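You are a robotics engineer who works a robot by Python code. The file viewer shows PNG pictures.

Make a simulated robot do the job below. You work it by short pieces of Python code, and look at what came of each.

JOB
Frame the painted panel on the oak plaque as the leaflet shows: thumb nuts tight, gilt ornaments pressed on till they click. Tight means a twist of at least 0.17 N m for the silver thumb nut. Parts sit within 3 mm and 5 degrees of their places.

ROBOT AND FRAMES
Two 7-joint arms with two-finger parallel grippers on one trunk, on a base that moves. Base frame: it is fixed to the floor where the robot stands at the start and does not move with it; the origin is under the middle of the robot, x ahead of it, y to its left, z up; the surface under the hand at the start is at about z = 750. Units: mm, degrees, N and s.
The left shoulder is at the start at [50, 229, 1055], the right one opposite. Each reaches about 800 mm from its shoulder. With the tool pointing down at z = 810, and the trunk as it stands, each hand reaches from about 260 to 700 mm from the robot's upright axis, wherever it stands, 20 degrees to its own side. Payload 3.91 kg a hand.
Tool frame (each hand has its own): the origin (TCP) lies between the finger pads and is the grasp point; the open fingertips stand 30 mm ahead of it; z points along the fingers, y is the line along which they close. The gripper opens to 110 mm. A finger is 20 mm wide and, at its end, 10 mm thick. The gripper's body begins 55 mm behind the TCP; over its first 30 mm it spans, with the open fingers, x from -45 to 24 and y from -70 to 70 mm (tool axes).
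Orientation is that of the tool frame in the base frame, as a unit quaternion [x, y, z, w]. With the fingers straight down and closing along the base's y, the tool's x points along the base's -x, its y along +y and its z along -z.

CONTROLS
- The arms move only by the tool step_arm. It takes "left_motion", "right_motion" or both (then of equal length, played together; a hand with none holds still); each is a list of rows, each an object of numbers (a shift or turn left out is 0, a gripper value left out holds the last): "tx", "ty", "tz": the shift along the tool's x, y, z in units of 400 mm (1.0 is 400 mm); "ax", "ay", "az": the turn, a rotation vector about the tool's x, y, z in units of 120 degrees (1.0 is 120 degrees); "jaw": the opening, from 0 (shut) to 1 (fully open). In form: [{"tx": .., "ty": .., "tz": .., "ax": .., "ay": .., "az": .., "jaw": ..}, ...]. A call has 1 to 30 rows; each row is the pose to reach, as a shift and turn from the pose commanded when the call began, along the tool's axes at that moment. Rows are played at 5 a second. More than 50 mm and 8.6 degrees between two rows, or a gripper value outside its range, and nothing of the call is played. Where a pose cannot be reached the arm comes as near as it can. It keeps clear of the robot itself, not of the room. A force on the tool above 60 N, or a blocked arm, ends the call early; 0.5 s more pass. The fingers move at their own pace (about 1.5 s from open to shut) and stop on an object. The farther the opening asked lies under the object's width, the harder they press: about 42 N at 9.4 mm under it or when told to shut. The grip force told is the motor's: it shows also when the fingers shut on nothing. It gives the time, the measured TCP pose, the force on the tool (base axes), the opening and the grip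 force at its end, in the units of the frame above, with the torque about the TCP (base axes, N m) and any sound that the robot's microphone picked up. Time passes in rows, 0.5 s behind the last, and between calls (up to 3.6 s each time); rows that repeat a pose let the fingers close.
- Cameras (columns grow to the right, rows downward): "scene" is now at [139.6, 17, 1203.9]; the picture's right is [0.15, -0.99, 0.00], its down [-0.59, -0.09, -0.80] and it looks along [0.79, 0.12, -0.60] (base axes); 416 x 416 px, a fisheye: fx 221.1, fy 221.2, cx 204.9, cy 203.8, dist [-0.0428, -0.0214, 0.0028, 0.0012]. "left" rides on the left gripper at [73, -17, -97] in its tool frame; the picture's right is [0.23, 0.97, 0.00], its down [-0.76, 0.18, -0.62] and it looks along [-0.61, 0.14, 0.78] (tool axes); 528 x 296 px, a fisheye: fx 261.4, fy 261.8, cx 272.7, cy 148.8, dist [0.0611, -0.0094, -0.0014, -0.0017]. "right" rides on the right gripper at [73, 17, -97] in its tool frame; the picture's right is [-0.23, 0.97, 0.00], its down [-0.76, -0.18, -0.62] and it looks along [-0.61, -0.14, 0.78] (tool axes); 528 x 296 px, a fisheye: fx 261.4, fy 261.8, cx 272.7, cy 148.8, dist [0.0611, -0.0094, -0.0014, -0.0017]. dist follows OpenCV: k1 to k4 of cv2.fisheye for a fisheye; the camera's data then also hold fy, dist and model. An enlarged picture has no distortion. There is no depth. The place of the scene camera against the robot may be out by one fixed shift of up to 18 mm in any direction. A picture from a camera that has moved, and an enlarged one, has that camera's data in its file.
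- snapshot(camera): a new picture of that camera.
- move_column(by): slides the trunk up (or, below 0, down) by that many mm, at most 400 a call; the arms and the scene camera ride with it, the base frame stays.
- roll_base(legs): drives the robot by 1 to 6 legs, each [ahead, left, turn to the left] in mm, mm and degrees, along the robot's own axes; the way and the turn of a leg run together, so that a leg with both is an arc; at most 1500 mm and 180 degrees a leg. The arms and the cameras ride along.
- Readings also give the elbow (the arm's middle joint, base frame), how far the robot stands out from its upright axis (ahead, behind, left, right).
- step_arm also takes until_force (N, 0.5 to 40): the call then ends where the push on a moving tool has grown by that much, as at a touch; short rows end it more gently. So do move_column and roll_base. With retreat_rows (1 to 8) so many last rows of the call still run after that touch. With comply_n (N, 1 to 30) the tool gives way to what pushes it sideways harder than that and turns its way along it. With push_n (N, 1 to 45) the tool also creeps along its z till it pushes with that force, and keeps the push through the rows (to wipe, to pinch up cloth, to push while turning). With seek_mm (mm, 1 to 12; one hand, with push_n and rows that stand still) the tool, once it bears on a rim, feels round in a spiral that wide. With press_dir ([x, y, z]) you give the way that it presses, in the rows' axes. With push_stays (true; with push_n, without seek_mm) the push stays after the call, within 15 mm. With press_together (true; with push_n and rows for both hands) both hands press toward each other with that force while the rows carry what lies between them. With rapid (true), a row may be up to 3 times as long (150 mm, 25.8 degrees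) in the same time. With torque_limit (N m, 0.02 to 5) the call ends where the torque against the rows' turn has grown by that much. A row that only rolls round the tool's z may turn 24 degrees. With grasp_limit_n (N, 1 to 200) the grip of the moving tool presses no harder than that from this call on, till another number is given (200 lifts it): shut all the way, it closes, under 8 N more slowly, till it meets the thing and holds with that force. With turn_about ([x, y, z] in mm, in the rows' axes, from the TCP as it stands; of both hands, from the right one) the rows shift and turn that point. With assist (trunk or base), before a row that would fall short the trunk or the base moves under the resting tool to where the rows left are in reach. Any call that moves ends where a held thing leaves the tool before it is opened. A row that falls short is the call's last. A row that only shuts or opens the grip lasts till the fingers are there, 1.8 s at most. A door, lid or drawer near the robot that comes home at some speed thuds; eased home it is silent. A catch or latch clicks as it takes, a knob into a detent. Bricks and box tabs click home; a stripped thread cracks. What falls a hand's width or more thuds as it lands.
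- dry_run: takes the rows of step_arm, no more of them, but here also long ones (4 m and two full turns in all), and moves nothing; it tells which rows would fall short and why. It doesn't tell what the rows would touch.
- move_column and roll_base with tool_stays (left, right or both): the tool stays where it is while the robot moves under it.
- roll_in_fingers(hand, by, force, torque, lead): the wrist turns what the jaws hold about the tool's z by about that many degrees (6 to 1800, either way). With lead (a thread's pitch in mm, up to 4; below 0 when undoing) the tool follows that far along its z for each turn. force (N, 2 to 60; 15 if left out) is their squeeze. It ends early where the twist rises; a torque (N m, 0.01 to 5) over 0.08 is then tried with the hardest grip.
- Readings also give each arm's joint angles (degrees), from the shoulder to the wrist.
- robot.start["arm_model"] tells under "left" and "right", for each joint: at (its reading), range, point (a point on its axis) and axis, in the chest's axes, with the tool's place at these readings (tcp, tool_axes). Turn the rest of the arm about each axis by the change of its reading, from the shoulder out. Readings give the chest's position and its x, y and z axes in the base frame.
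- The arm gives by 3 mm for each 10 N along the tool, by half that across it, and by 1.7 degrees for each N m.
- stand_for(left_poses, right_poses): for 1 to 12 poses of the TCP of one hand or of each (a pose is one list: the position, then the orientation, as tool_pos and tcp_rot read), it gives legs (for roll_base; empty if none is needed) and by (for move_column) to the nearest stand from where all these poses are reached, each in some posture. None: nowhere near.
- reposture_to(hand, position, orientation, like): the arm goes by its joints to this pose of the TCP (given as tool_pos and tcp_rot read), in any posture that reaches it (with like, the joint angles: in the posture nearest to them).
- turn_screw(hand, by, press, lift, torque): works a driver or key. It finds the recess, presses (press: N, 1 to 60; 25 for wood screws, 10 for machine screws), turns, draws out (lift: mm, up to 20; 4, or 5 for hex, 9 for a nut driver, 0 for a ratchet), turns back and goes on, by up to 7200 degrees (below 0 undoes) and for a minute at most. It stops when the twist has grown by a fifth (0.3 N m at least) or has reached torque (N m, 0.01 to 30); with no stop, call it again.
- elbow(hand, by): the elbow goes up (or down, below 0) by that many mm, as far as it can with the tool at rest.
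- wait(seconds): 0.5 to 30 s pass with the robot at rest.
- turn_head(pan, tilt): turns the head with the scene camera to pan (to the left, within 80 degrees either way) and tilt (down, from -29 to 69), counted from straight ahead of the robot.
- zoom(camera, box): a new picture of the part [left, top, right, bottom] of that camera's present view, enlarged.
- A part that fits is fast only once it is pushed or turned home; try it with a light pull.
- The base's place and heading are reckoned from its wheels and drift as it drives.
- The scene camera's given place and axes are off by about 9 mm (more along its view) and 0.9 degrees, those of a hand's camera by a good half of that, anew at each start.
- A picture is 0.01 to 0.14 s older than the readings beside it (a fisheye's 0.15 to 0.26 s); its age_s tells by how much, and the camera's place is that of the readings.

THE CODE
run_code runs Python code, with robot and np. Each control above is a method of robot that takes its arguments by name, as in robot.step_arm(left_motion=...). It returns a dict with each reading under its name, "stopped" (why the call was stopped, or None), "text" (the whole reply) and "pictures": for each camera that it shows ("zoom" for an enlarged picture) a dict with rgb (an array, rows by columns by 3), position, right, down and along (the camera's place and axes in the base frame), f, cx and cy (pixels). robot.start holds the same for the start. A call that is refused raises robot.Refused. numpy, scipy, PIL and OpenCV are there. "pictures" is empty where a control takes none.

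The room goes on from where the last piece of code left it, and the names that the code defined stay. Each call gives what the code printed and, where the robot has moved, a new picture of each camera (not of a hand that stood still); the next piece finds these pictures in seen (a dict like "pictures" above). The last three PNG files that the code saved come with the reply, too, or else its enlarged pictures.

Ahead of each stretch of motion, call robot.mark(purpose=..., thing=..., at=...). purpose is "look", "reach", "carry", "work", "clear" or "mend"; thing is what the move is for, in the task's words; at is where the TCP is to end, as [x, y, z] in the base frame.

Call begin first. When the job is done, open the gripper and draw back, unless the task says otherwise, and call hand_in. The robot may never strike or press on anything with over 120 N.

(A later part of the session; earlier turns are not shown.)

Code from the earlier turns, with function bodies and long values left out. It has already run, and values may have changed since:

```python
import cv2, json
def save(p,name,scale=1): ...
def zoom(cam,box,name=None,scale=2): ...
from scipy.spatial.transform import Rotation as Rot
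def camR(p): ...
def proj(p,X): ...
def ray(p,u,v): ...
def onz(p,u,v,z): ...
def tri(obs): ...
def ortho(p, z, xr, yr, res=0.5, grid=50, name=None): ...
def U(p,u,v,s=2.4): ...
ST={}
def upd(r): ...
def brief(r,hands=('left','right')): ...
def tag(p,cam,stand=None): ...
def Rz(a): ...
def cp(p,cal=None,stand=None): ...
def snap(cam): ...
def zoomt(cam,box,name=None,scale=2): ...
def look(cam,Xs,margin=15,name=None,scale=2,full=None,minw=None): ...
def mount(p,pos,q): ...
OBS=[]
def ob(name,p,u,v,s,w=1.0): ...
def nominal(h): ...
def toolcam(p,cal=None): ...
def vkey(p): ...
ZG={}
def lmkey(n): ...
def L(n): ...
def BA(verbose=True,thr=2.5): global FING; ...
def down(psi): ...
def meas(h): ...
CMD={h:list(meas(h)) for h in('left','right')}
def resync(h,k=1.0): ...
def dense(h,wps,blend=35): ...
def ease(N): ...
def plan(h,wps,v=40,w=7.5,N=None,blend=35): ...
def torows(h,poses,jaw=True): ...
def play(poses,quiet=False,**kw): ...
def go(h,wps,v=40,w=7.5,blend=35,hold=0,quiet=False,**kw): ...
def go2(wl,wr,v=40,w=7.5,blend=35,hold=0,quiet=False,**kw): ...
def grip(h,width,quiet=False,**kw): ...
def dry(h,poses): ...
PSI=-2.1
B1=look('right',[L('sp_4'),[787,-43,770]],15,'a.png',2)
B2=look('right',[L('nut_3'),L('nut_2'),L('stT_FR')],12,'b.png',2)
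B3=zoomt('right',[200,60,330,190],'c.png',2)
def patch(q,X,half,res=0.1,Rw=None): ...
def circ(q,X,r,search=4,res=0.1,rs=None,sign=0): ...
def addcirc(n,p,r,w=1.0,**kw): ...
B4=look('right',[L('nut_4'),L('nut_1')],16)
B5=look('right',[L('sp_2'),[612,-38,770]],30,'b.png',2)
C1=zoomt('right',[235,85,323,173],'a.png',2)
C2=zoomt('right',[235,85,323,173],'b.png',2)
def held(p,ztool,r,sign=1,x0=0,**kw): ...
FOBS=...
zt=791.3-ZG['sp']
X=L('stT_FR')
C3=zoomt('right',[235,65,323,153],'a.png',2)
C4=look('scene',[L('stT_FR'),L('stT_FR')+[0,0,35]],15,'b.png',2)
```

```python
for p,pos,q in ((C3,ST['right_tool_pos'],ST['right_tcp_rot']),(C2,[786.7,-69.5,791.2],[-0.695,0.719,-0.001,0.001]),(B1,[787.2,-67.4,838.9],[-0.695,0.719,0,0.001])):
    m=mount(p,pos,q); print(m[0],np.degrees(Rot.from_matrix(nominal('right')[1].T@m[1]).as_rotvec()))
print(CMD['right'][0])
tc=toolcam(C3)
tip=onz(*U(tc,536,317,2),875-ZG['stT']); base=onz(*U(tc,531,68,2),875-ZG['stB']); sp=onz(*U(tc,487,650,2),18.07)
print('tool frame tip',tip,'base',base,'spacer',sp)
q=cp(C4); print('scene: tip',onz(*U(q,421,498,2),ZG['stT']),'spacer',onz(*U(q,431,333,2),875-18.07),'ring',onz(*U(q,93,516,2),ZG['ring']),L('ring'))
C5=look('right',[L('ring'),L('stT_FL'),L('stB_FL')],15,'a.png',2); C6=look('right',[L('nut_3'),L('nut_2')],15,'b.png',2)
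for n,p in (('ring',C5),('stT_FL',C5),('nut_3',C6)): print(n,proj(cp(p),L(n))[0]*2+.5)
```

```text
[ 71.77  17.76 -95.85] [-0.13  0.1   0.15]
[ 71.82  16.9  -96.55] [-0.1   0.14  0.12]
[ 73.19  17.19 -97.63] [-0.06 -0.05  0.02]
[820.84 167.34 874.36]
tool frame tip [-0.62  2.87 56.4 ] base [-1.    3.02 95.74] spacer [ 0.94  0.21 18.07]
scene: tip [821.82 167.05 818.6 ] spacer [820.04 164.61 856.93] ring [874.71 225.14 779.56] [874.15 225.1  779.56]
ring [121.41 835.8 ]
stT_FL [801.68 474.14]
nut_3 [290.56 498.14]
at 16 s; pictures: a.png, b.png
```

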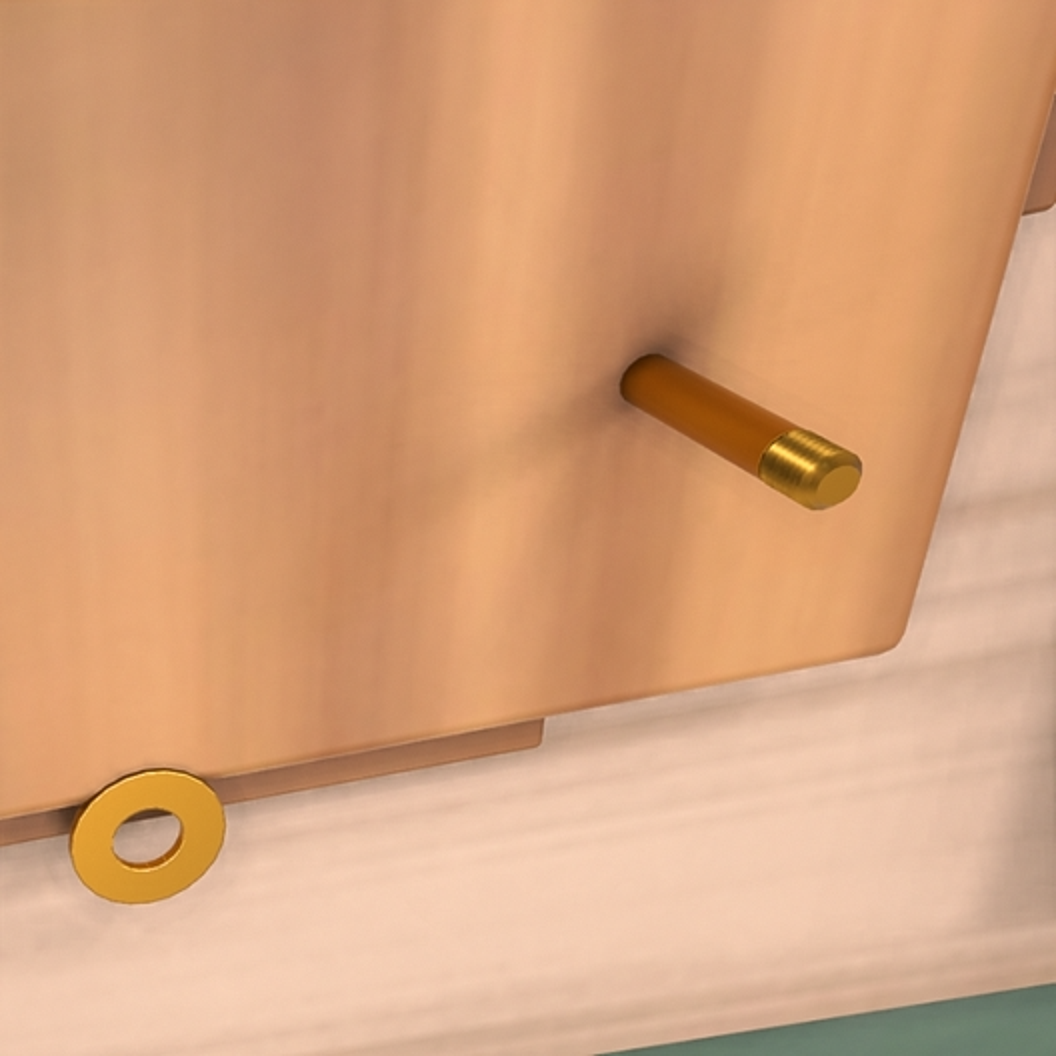

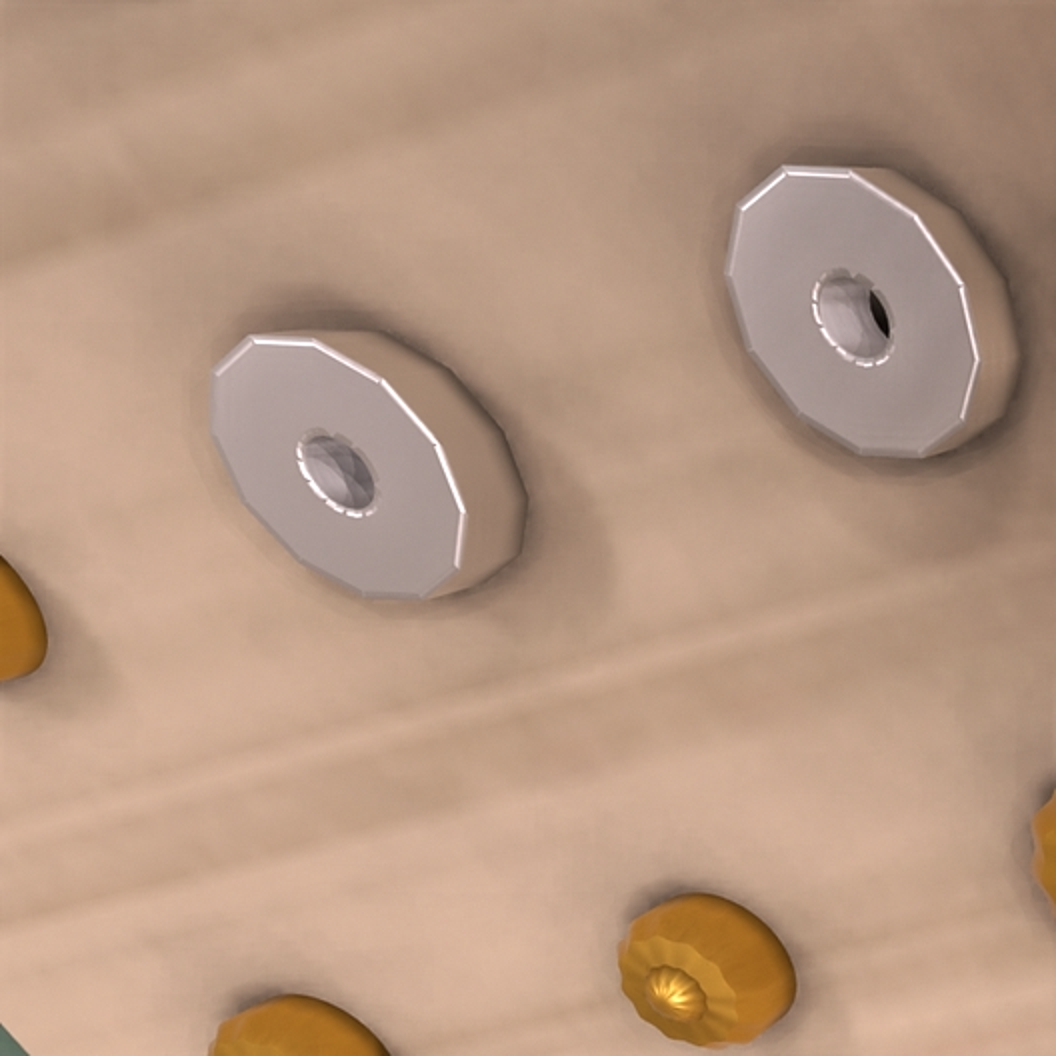

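```python
ob('stT_FR',C3,536,317,2,0.3);ob('stT_FL',C5,839,485,2,0.5);ob('ring',C5,147,837,2,0.5);ob('nut_3',C6,336,472,2,0.4);ob('nut_2',C6,853,317,2,0.4)
def rel(h,d): return CMD[h][0]+CMD[h][1].apply(d)
dx,dy=(tip-sp)[:2]
p1=rel('right',[dx,dy,0]); z0=p1[2]
r=go('right',[([p1[0],p1[1],z0-17],)],v=12)
r=go('right',[([p1[0],p1[1],z0-66],)],v=6,until_force=3)
print(r['text'][:400])
C7=look('scene',[L('stT_FR'),L('stB_FR')],15,'b.png',2)
```

```text
t=16.6 stopped=None
 right: pos [823.9, 170.6, 857.9] q [0.016, 1.0, -0.001, -0.003] F [0.3, -0.9, 0.0] M [-0.02, 0.06, -0.01] w 16.4 gf 20.0 J [87.7, 11.8, -87.3, 61.7, 87.1, -91.2, 49.7]
 base [261.8, 248.1, -2.0] chest [260.5, 247.3, 1055.1]
 right joints allow a turn about the tool's z of: [120.0, -220.0]
t=17.9 stopped=stopped in row 3 (right hand): the force on the tool changed by as much as was asked; the commanded pose now lies on the row's line, as far along as the tool got
 right: pos [824.3, 170.3, 851.8] q [0.017, 1.0, -0.001, -0.003] F [0.0, -0.3, 0.5] M [0.0, -0.03, -0.01] w 16.4 gf 20.2 J [87.0, 11.7, -87.3, 61.5, 86.5, -90.8, 49.7]
 base [261.8, 248.1, -2.0] chest [260.4, 247.3, 1055.1]
 right joints allow a turn about the tool's z of: [120.0, -220.0]
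 stopped in row 3 (right hand): the force on the tool changed by as much as was asked; the commanded pose now lies on the row's line, as far along as the tool got
time_s: 17.9
left_tool_pos: [647.4, 462.9, 1059.9]
left_tcp_rot: [0.019, 1.0, -0.002, 0.0]
left_force: [-0.8, -0.6, -1.4]
left_moment: [0.02, -0.02, 0.0]
left_gripper_width: 109.8
left_finger_force: 0.0
left_joint angles: [105.4, 52.4, -70.9, 110.2, 111.5, -115.1, 64.2]
left_elbow: [523.5, 701.0, 1117.0]
right_tool_pos: [824.3, 170.3, 851.8]
right_tcp_rot: [0.017, 1.0, -0.001, -0.003]
right_force:
at 18 s; pictures: scene, right, b.png
```

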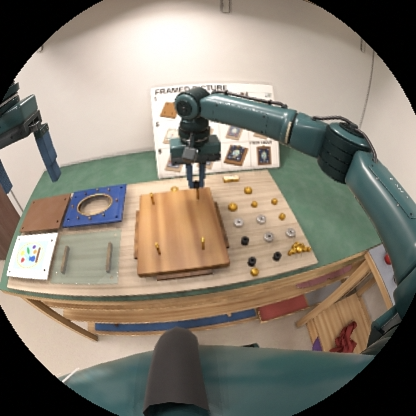

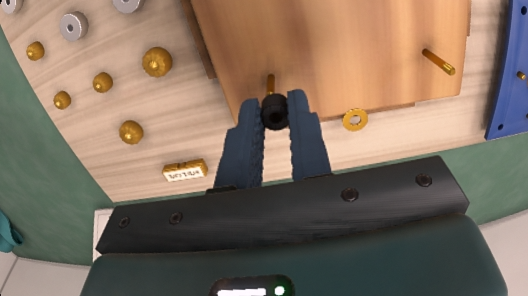

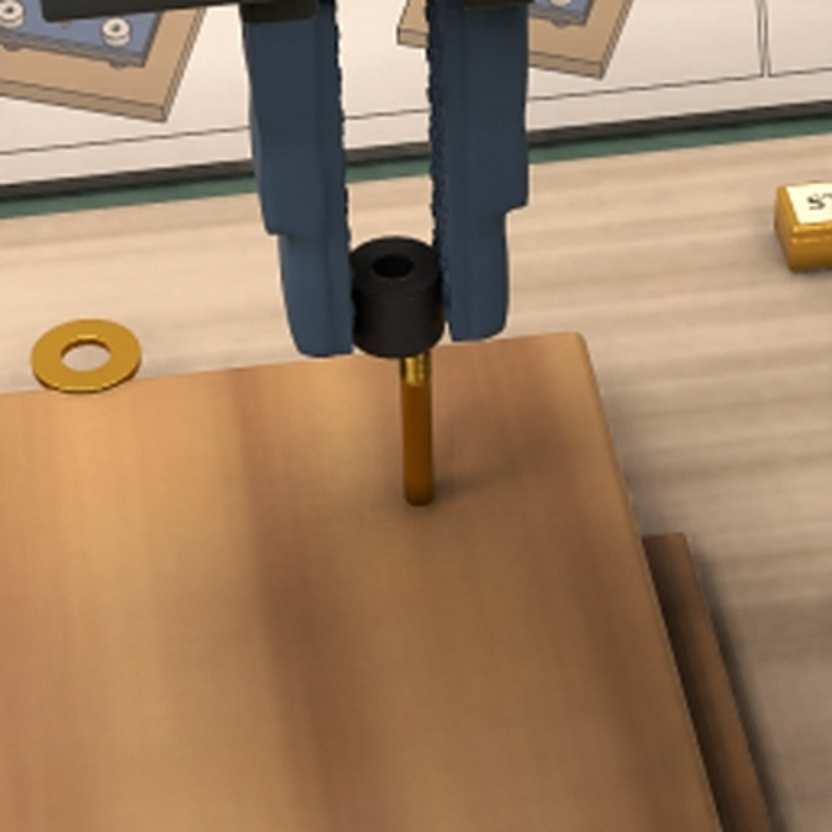

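```python
bad={id(p) for p in (B1,B2,B3,B4,B5,C1,C3,C5,C6)}
OBS[:]=[o for o in OBS if id(o[1]) not in bad]; FOBS[:]=[o for o in FOBS if id(o[0]) not in bad]
r=upd(robot.wait(seconds=0.5)); brief(r,['right'])
D1=zoomt('right',[232,60,320,148],'a.png',2)
D2=look('right',[L('ring'),L('stT_FL'),L('stB_FL')],15,'b.png',2); D3=look('right',[L('nut_3'),L('nut_2')],15,'c.png',2)
for n,p in (('stB_FR',D1),('ring',D2),('stT_FL',D2),('nut_3',D3)): print(n,proj(cp(p),L(n))[0]*2+.5, p['age_s'])
```

```text
t=18.4 stopped=None
 right: pos [822.9, 170.4, 850.6] q [0.017, 1.0, -0.001, -0.003] F [0.2, 0.0, 0.6] M [-0.05, -0.01, 0.02] w 16.4 gf 20.8 J [87.0, 11.8, -87.3, 62.0, 86.5, -90.8, 49.9]
 base [261.8, 248.1, -2.0] chest [260.5, 247.3, 1055.1]
stB_FR [462.86 253.39] 0.216
ring [111.86 818.79] 0.216
stT_FL [785.11 503.91] 0.216
nut_3 [311.97 534.04] 0.216
at 18 s; pictures: scene, a.png, b.png, c.png
```

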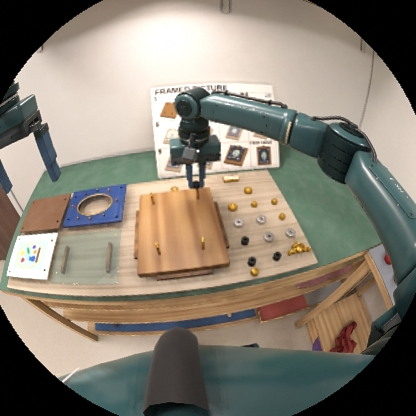

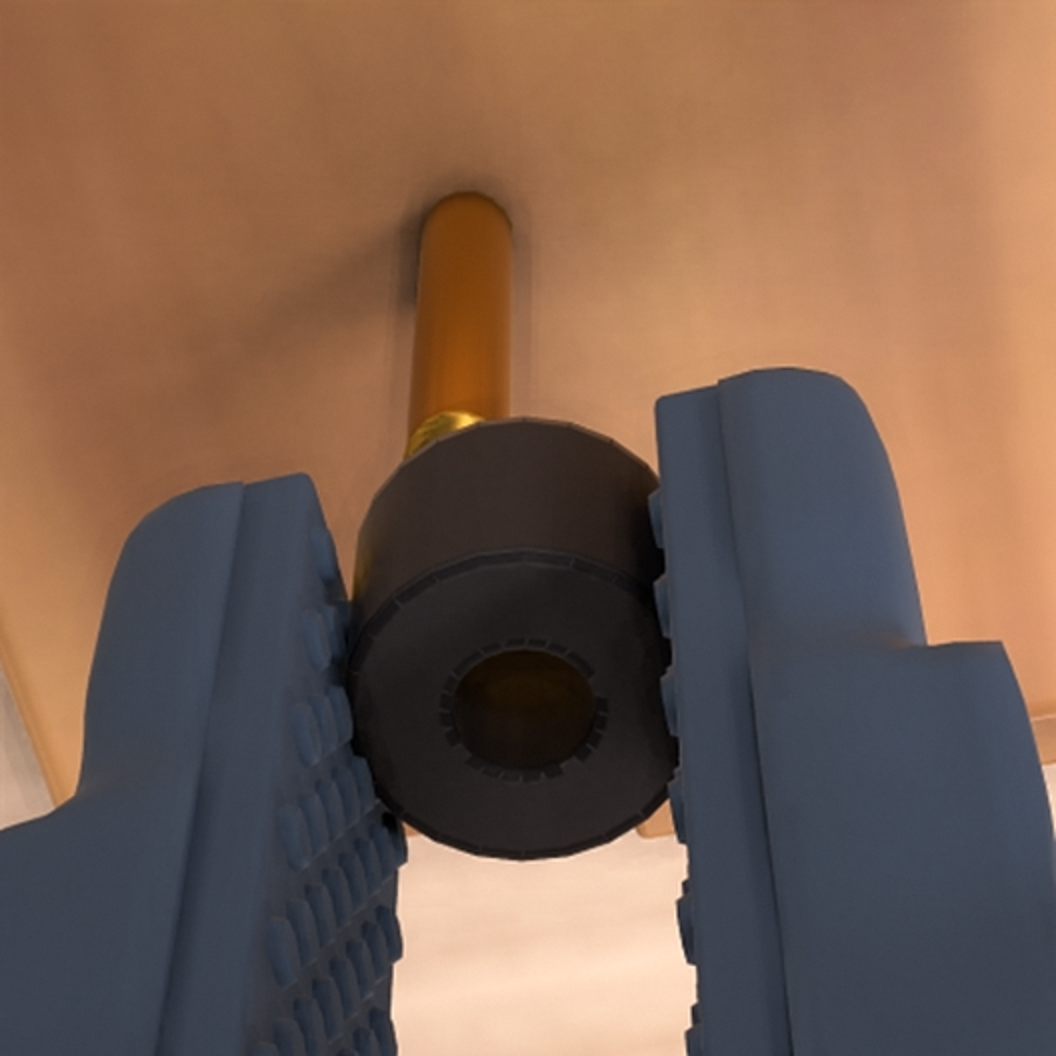

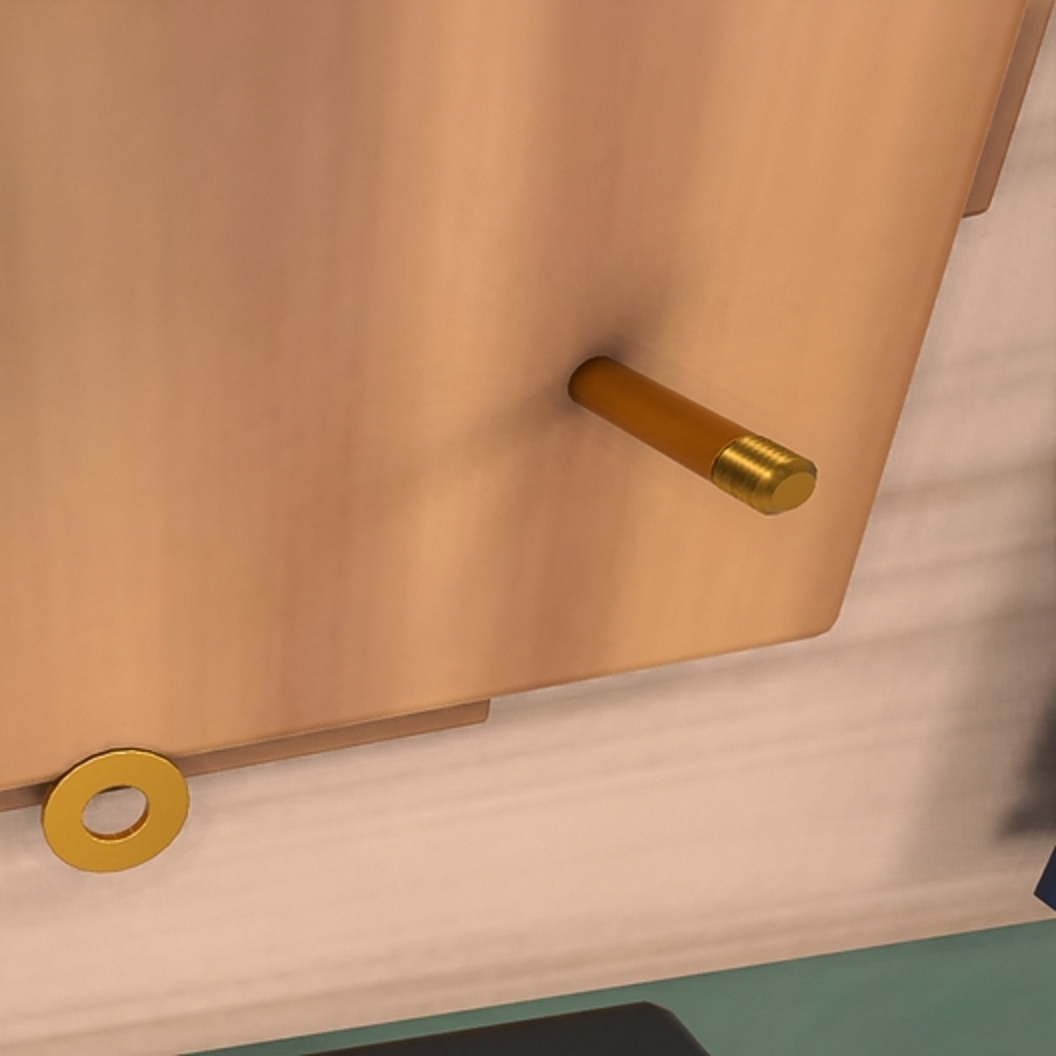

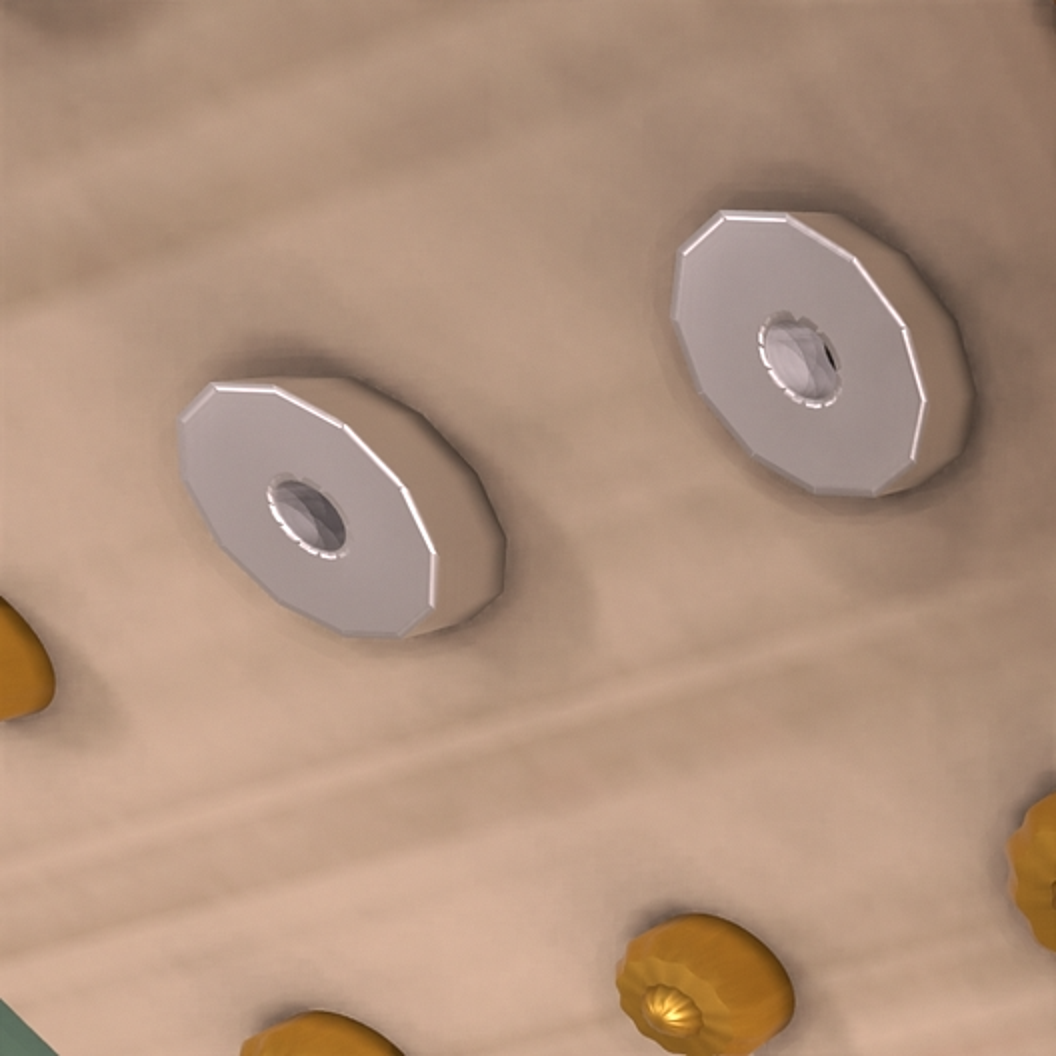

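```python
ob('stB_FR',D1,466,234,2,0.2);ob('stT_FL',D2,794,491,2,0.5);ob('stB_FL',D2,594,381,2,0.3);ob('ring',D2,115,812,2,0.5);ob('nut_3',D3,306,516,2,0.4);ob('nut_2',D3,799,358,2,0.4)
BA()
tc=toolcam(D1); zs=791.3-ZG['sp']; zt=851.2
base=onz(*U(tc,466,234,2),zt-ZG['stB']); sp=onz(*U(tc,524,709,2),zs); print(base,sp,base-sp)
print(CMD['right'][0],L('stT_FR'))
```

```text
rms px 0.2893981836491774 finger 1.0319370893651252 [ 9.69 30.23  0.68]
scene [-3.26  3.96  0.63  0.36 -0.65 -0.37] +- [2.83 2.85 3.1  0.08 0.1  0.09]
left [ 2.24  1.78 -1.55 -0.09 -0.11 -0.01] +- [0.34 0.46 0.56 0.12 0.11 0.08]
right [ -0.65   3.67 -10.82   0.02  -0.41  -0.2 ] +- [0.28 0.45 0.61 0.11 0.09 0.07]
shift [ 8.6   4.7  -0.96] +- [2.52 2.89 3.63]
stands {1: array([0., 0., 0.]), 0: array([-3.23, -2.5 ,  0.09])}
{'stT': (np.float64(819.1), np.float64(1.2)), 'stB': (np.float64(779.9), np.float64(1.3)), 'ring': (np.float64(780.1), np.float64(1.3)), 'sp': (np.float64(773.8), np.float64(1.3)), 'nut': (np.float64(770.5), np.float64(1.3)), 'blue': (np.float64(779.0), np.float64(1.3)), 'paint': (np.float64(777.9), np.float64(1.4)), 'brown': (np.float64(777.6), np.float64(1.4)), 'glass': (np.float64(774.9), np.float64(1.6)), 'board': (np.float64(759.2), np.float64(1.4))}
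bad []
view noise [('right', [-0.2, 0.6, -0.3, 0.0, 0.0, 0.0]), ('scene', [0.0, -0.4, -0.2, 0.1, -0.1, -0.1]), ('scene', [-0.0, 0.4, -0.1, -0.0, 0.1, 0.1]), ('left', [-0.7, 0.1, 0.2, 0.0, 0.0, -0.1]), ('right', [0.2, -0.3, -0.2, -0.0, -0.0, -0.0]), ('left', [-0.0, -0.3, 0.2, -0.0, -0.0, 0.0]), ('right', [0.0, 0.0, -0.0, -0.0, -0.0, 0.0]), ('right', [0.6, -0.2, 0.2, 0.0, -0.0, 0.0])]
[ 3.28 -2.81 71.32] [ 1.27  0.33 17.51] [ 2.02 -3.14 53.81]
[824.3 170.3 851.8] [820.23 167.68 819.1 ]
at 18 s; pictures: none, as the robot has not moved
```

```python
d=meas('right')[1].apply(base-sp); print(d)
p1=CMD['right'][0]+[d[0],d[1],0]
r=go('right',[([p1[0],p1[1],853],)],v=12,quiet=True)
r=go('right',[([p1[0],p1[1],809],)],v=6,until_force=3)
C7=look('scene',[L('stT_FR'),L('stB_FR')],15,'b.png',2)
```

```text
[ -2.45  -3.18 -53.79]
t=20.7 stopped=stopped in row 6 (right hand): the force on the tool changed by as much as was asked; the commanded pose now lies on the row's line, as far along as the tool got
 right: pos [820.5, 167.1, 830.5] q [0.018, 1.0, -0.001, -0.002] F [-0.4, 0.2, -0.2] M [0.04, 0.01, 0.0] w 16.2 gf 19.3 J [84.8, 12.7, -87.5, 63.1, 85.0, -89.1, 50.2]
 base [261.8, 248.1, -2.0] chest [260.6, 247.3, 1055.1]
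 right joints allow a turn about the tool's z of: [120.0, -220.0]
 stopped in row 6 (right hand): the force on the tool changed by as much as was asked; the commanded pose now lies on the row's line, as far along as the tool got
at 21 s; pictures: scene, right, b.png
```

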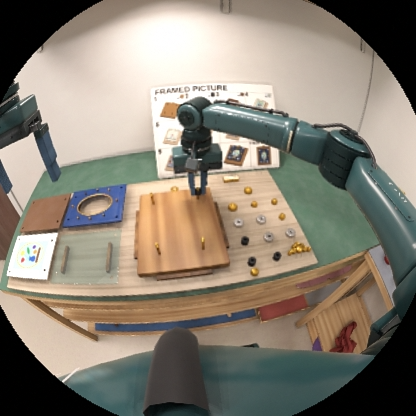

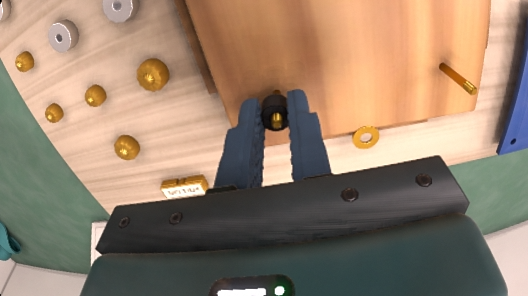

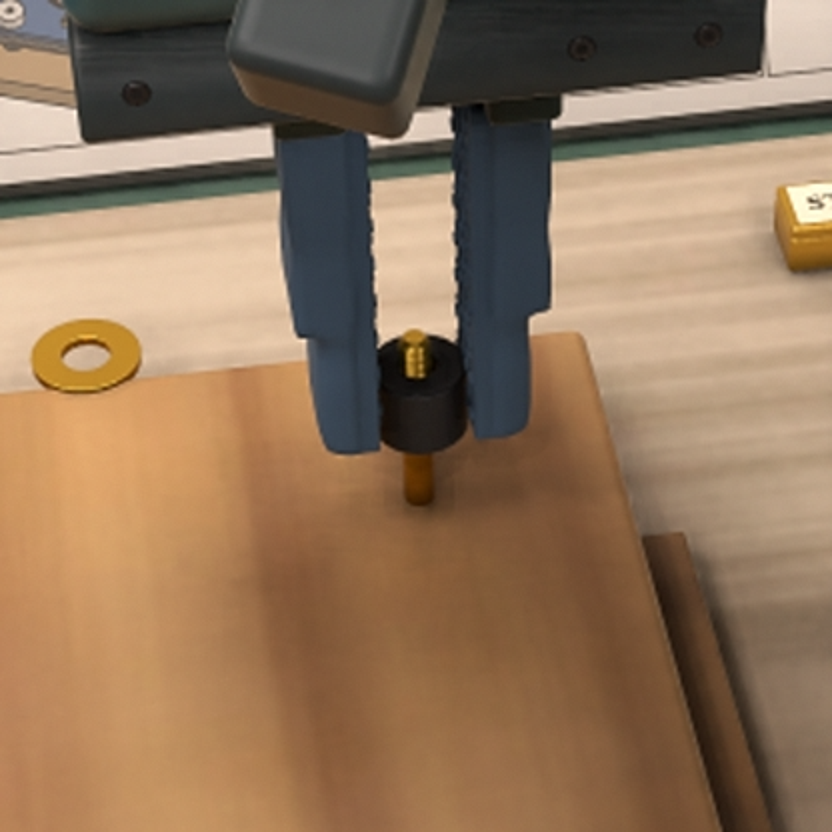

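```python
p1=CMD['right'][0]
r=go('right',[([p1[0],p1[1],810],)],v=6,until_force=7)
print(r['right_tool_pos'][2])
```

```text
t=22.1 stopped=None
 right: pos [820.1, 166.0, 811.6] q [0.018, 1.0, -0.001, -0.002] F [-1.2, -0.6, 5.4] M [-0.02, 0.03, 0.01] w 16.2 gf 19.7 J [82.9, 12.4, -88.0, 62.3, 83.7, -87.4, 49.7]
 base [261.8, 248.0, -2.0] chest [260.1, 247.3, 1055.2]
 right joints allow a turn about the tool's z of: [120.0, -220.0]
811.6
at 22 s; pictures: scene, right
```

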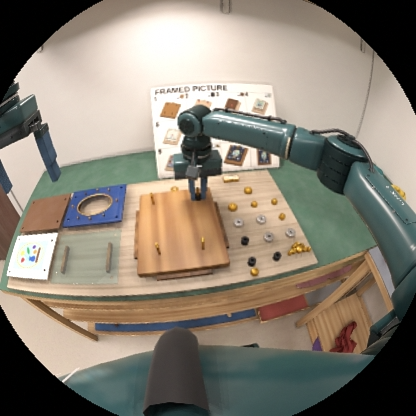

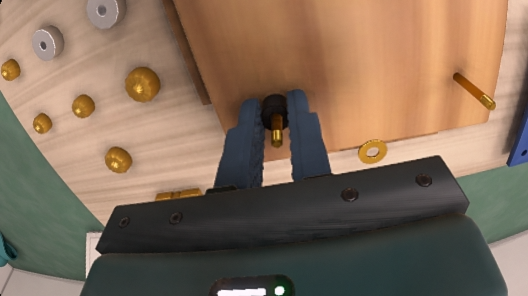

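```python
def settle(t=0.5): return upd(robot.wait(seconds=t))
def pick_small(X,name,psi=PSI,opening=34,z=792,force=20,zt=868,via=None):
    h='right'; p=CMD[h][0]
    robot.mark(purpose='reach',thing=name,at=[float(X[0]),float(X[1]),z])
    wps=[([p[0],p[1],max(zt,p[2])],None,opening)]+(via or [])+[([X[0],X[1],zt-5],down(psi),opening),([X[0],X[1],z],down(psi),opening)]
    r=go(h,wps,quiet=True,blend=25)
    if r['stopped']: brief(r,[h]); raise RuntimeError('stopped')
    r=grip(h,0,grasp_limit_n=force)
    return r['right_tool_pos'][2]
def carry_small(X,name,z,psi=PSI,zt=880,zend=812):
    h='right'; p=CMD[h][0]
    robot.mark(purpose='carry',thing=name,at=[float(X[0]),float(X[1]),zend])
    r=go(h,[([p[0],p[1],zt],),([X[0],X[1],zt],down(psi)),([X[0],X[1],z],)],quiet=True,blend=30)
    if r['stopped']: brief(r,[h]); raise RuntimeError('stopped')
    r=settle(); brief(r,[h]); return r
def release(name,w=34):
    p=CMD['right'][0]; robot.mark(purpose='clear',thing=name,at=[float(p[0]),float(p[1]),868]); return grip('right',w,quiet=True)
release('black spacer')
zg=pick_small(L('sp_3'),'black spacer')
r=carry_small(L('stT_FL'),'black spacer',874)
E1=zoomt('right',[232,60,320,148],'a.png',2)
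tc=toolcam(E1); print(held(E1,zg-ZG['sp'],3.9,sign=0)); zt=r['right_tool_pos'][2]
print(circ(tc,np.array([0,0,zt-ZG['stT']]),2.0,search=3))
```

```text
t=26.5 stopped=None
 right: pos [670.4, 82.7, 788.9] q [0.017, 1.0, -0.002, 0.002] F [0.6, 0.5, -0.3] M [0.0, 0.0, 0.03] w 17.3 gf 20.2 J [78.2, 41.8, -89.8, 110.3, 78.9, -85.9, 68.8]
 base [261.8, 248.1, -2.0] chest [261.4, 246.4, 1054.7]
 right joints allow a turn about the tool's z of: [100.0, -240.0]
t=29.4 stopped=None
 right: pos [827.4, 285.2, 872.6] q [0.022, 1.0, 0.002, 0.001] F [0.0, 0.8, 0.0] M [-0.01, 0.02, 0.0] w 17.3 gf 20.1 J [88.3, -10.3, -83.8, 38.5, 84.0, -92.4, 49.0]
 base [261.8, 248.1, -2.0] chest [261.2, 248.1, 1057.7]
(array([-1.99,  2.69, 15.11]), np.float64(4.415000000000001), np.float32(1.5813489))
(array([ 3. ,  1.7, 53.5]), np.float64(2.2), np.float32(1.7549734))
at 29 s; pictures: scene, right, a.png
```

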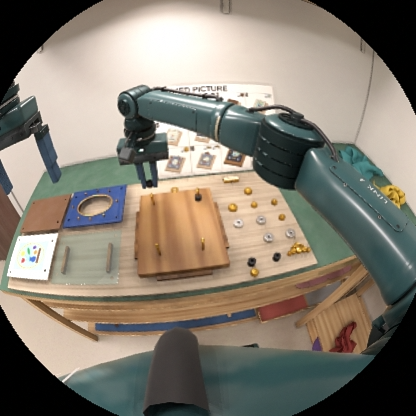

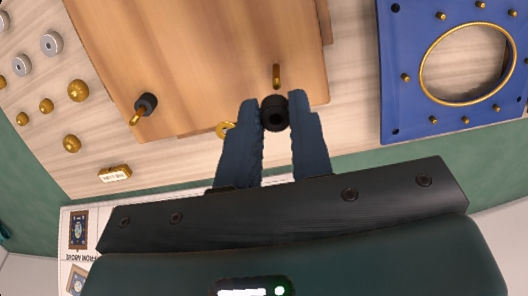

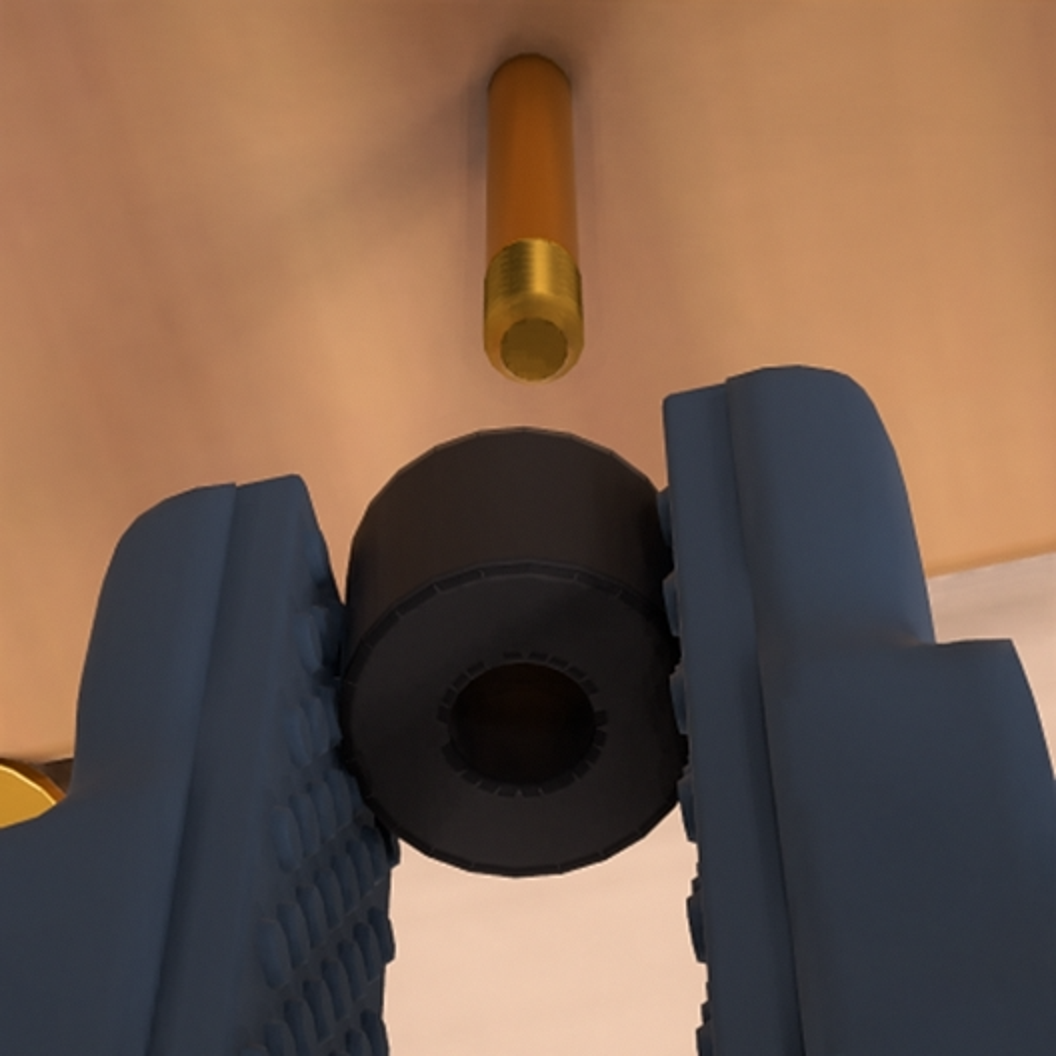

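```python
def resync(h,k=1.0):
    p,R=meas(h); F=np.array(ST[h+'_force'])
    if np.linalg.norm(F)>2.5:
        Ft=R.inv().apply(F); p=p-R.apply(Ft*[0.15,0.15,0.3])
    if k<1: k=0.45
    CMD[h][0]=CMD[h][0]+k*(p-CMD[h][0]); CMD[h][1]=Rot.from_rotvec(k*(R*CMD[h][1].inv()).as_rotvec())*CMD[h][1]
def offset(pic,uv_target,zt_target,uv_part,zt_part,s=2):
    tc=toolcam(pic); a=onz(*U(tc,*uv_target,s),zt_target); b=onz(*U(tc,*uv_part,s),zt_part)
    d=meas(pic['cam'])[1].apply(a-b); print('target',a,'part',b,'world',d); return d
d=offset(E1,(534,349),873-ZG['stT'],(523,724),789.5-ZG['sp'])
ob('stT_FL',E1,534,349,2,0.3)
print(CMD['right'][0])
def slide_on(d,ztip,zend,f=6):
    p1=CMD['right'][0]+[d[0],d[1],0]; dz=CMD['right'][0][2]-meas('right')[0][2]
    r=go('right',[([p1[0],p1[1],ztip+12],),([p1[0],p1[1],ztip+4],)],v=12,quiet=True,blend=4)
    r=go('right',[([p1[0],p1[1],zend],)],v=6,until_force=f); return r
r=slide_on(d,850,808.5)
```

```text
target [ 2.81  1.34 53.9 ] part [ 1.54  0.34 15.71] world [ -1.14   1.21 -38.19]
[825.4  286.51 873.58]
t=32.2 stopped=stopped in row 6 (right hand): the force on the tool changed by as much as was asked; the commanded pose now lies on the row's line, as far along as the tool got
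 right: pos [825.3, 287.7, 839.0] q [0.023, 1.0, 0.001, 0.001] F [1.3, -1.7, 0.3] M [-0.06, -0.01, -0.01] w 17.3 gf 19.9 J [84.8, -10.5, -84.5, 38.8, 81.7, -89.8, 49.5]
 base [261.8, 248.1, -2.0] chest [261.2, 247.9, 1057.7]
 right joints allow a turn about the tool's z of: [120.0, -220.0]
 stopped in row 6 (right hand): the force on the tool changed by as much as was asked; the commanded pose now lies on the row's line, as far along as the tool got
at 32 s; pictures: scene, right
```

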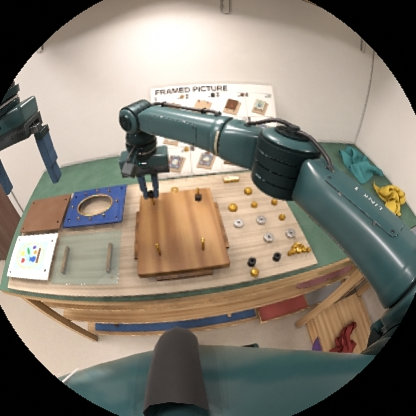

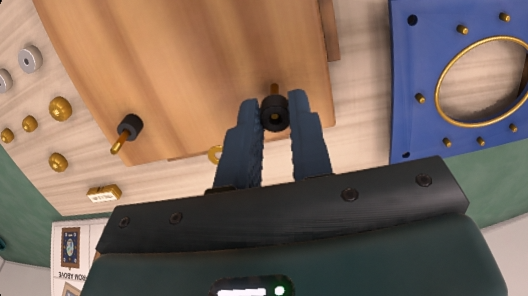

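```python
p1=CMD['right'][0]
r=go('right',[([p1[0],p1[1],808.5],)],v=6,until_force=9,comply_n=2)
```

```text
t=34.0 stopped=None
 right: pos [824.9, 288.0, 809.0] q [0.022, 1.0, 0.001, 0.001] F [1.1, -1.9, 1.3] M [-0.02, 0.01, -0.02] w 17.3 gf 19.6 J [81.8, -11.1, -85.2, 37.3, 80.1, -87.2, 48.7]
 base [261.8, 248.1, -2.0] chest [261.2, 248.0, 1057.7]
 right joints allow a turn about the tool's z of: [120.0, -220.0]
at 34 s; pictures: scene, right
```

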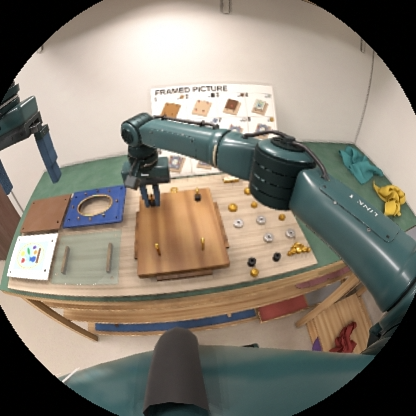

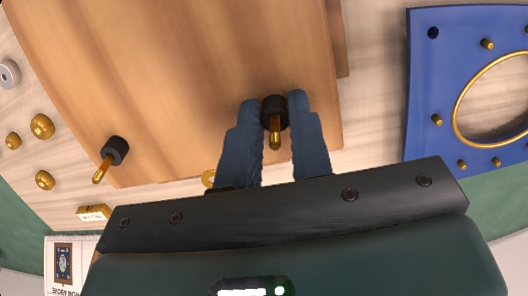

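```python
release('black spacer')
zg=pick_small(L('sp_1'),'black spacer')
r=carry_small(L('stT_NL'),'black spacer',874)
E2=zoomt('right',[232,60,320,148],'a.png',2); print(CMD['right'][0])
```

```text
t=39.3 stopped=None
 right: pos [611.9, 85.8, 793.0] q [0.018, 1.0, 0.002, -0.002] F [-0.3, 0.1, 0.9] M [-0.02, 0.04, -0.03] w 17.1 gf 19.4 J [71.7, 45.6, -85.0, 122.8, 75.0, -89.9, 76.5]
 base [261.8, 248.1, -2.0] chest [260.7, 247.1, 1060.0]
 right joints allow a turn about the tool's z of: [100.0, -250.0]
t=42.0 stopped=None
 right: pos [665.9, 283.2, 873.3] q [0.016, 1.0, 0.001, -0.002] F [-0.1, 0.1, 0.8] M [-0.01, -0.01, 0.02] w 17.0 gf 19.6 J [83.6, 6.8, -82.4, 92.6, 84.1, -96.9, 84.9]
 base [261.8, 248.1, -2.0] chest [260.5, 247.1, 1059.8]
[665.71 281.84 873.46]
at 42 s; pictures: scene, right, a.png
```

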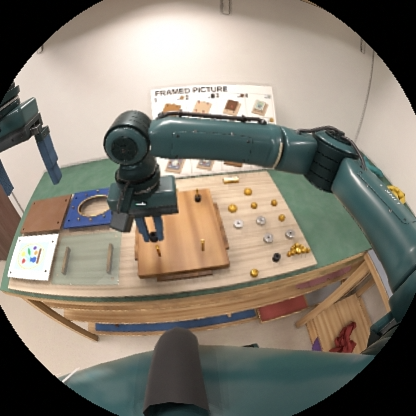

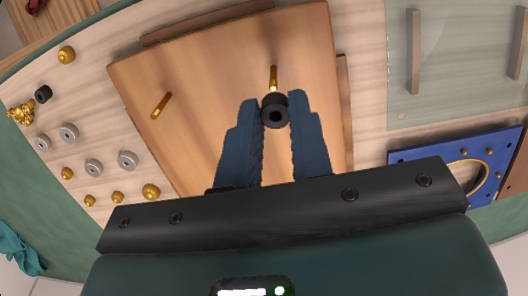

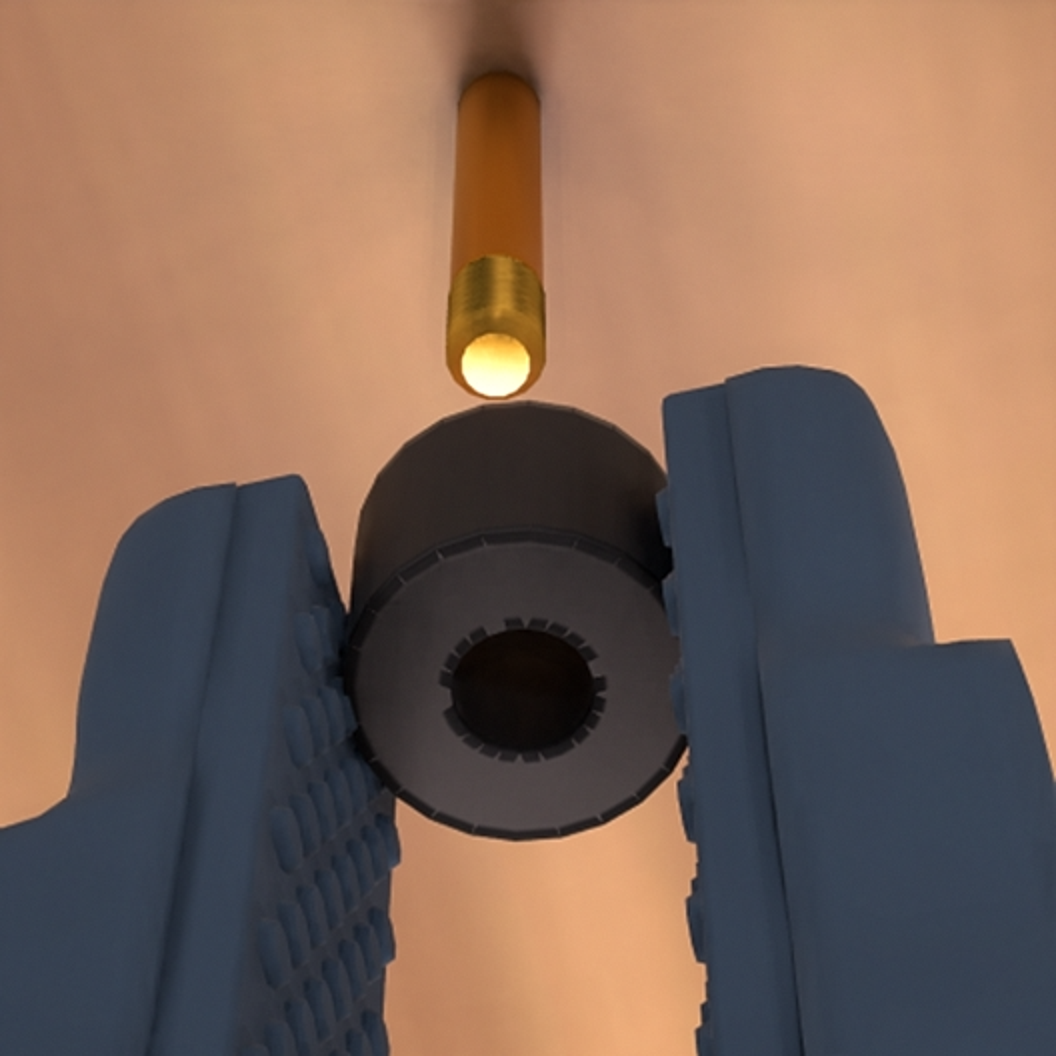

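```python
ob('stT_NL',E2,495,365,2,0.3)
G1=look('right',[L('nut_1'),L('nut_2'),L('sp_2'),L('nut_4'),L('nut_3')],15); G2=look('right',[L('stT_NR'),L('stB_NR')],15,'b.png',2); G3=look('right',[L('blue_NR'),L('glass_FR')],15,'c.png',2)
for n in ('nut_1','nut_2','nut_3','nut_4'): addcirc(n,G1,3.3,w=0.7,sign=1,search=3)
addcirc('sp_2',G1,3.9,w=0.7,sign=1,search=3)
addcirc('blue_NR',G3,3.7,w=0.5,sign=1,search=3); print(circ(cp(G2),L('stT_NR'),2.0,search=3)); print(proj(cp(G2),L('stT_NR'))[0]*2+.5,proj(cp(G3),L('glass_FR'))[0]*2+.5)
d=offset(E2,(495,365),873.4-ZG['stT'],(524,691),792.5-ZG['sp'])
def slide_on(d,ztip,zend,f=9):
    p1=CMD['right'][0]+[d[0],d[1],0]
    r=go('right',[([p1[0],p1[1],ztip+12],),([p1[0],p1[1],ztip+4],)],v=12,quiet=True,blend=4)
    r=go('right',[([p1[0],p1[1],zend],)],v=6,until_force=f,comply_n=2); return r
r=slide_on(d,852.5,812)
```

```text
nut_1 off [-0.5   2.91] r 3.71 s 2.03
nut_2 off [-1.81  3.01] r 3.71 s 1.52
nut_3 off [-1.6   3.01] r 3.71 s 1.4
nut_4 off [-1.4   3.01] r 3.71 s 0.79
sp_2 off [2.99 1.1 ] r 4.42 s 1.25
blue_NR off [-1.2 -0.1] r 4.25 s 2.12
(array([660.84, 187.81, 819.1 ]), np.float64(2.2), np.float32(1.5672034))
[462.23 725.  ] [490.43 284.01]
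target [ 2.16 -1.12 54.3 ] part [ 1.54  0.4  18.71] world [ -0.81  -1.42 -35.59]
t=44.2 stopped=stopped in row 3 (right hand): the force on the tool changed by as much as was asked; the commanded pose now lies on the row's line, as far along as the tool got
 right: pos [664.6, 278.8, 852.9] q [0.016, 1.0, 0.001, -0.002] F [-0.3, -0.3, 0.5] M [0.02, 0.0, -0.01] w 17.0 gf 19.5 J [81.6, 7.5, -83.8, 93.1, 82.1, -95.4, 84.7]
 base [261.8, 248.1, -2.0] chest [260.4, 247.0, 1059.6]
 right joints allow a turn about the tool's z of: [90.0, -250.0]
 stopped in row 3 (right hand): the force on the tool changed by as much as was asked; the commanded pose now lies on the row's line, as far along as the tool got
at 44 s; pictures: scene, right, b.png, c.png
```

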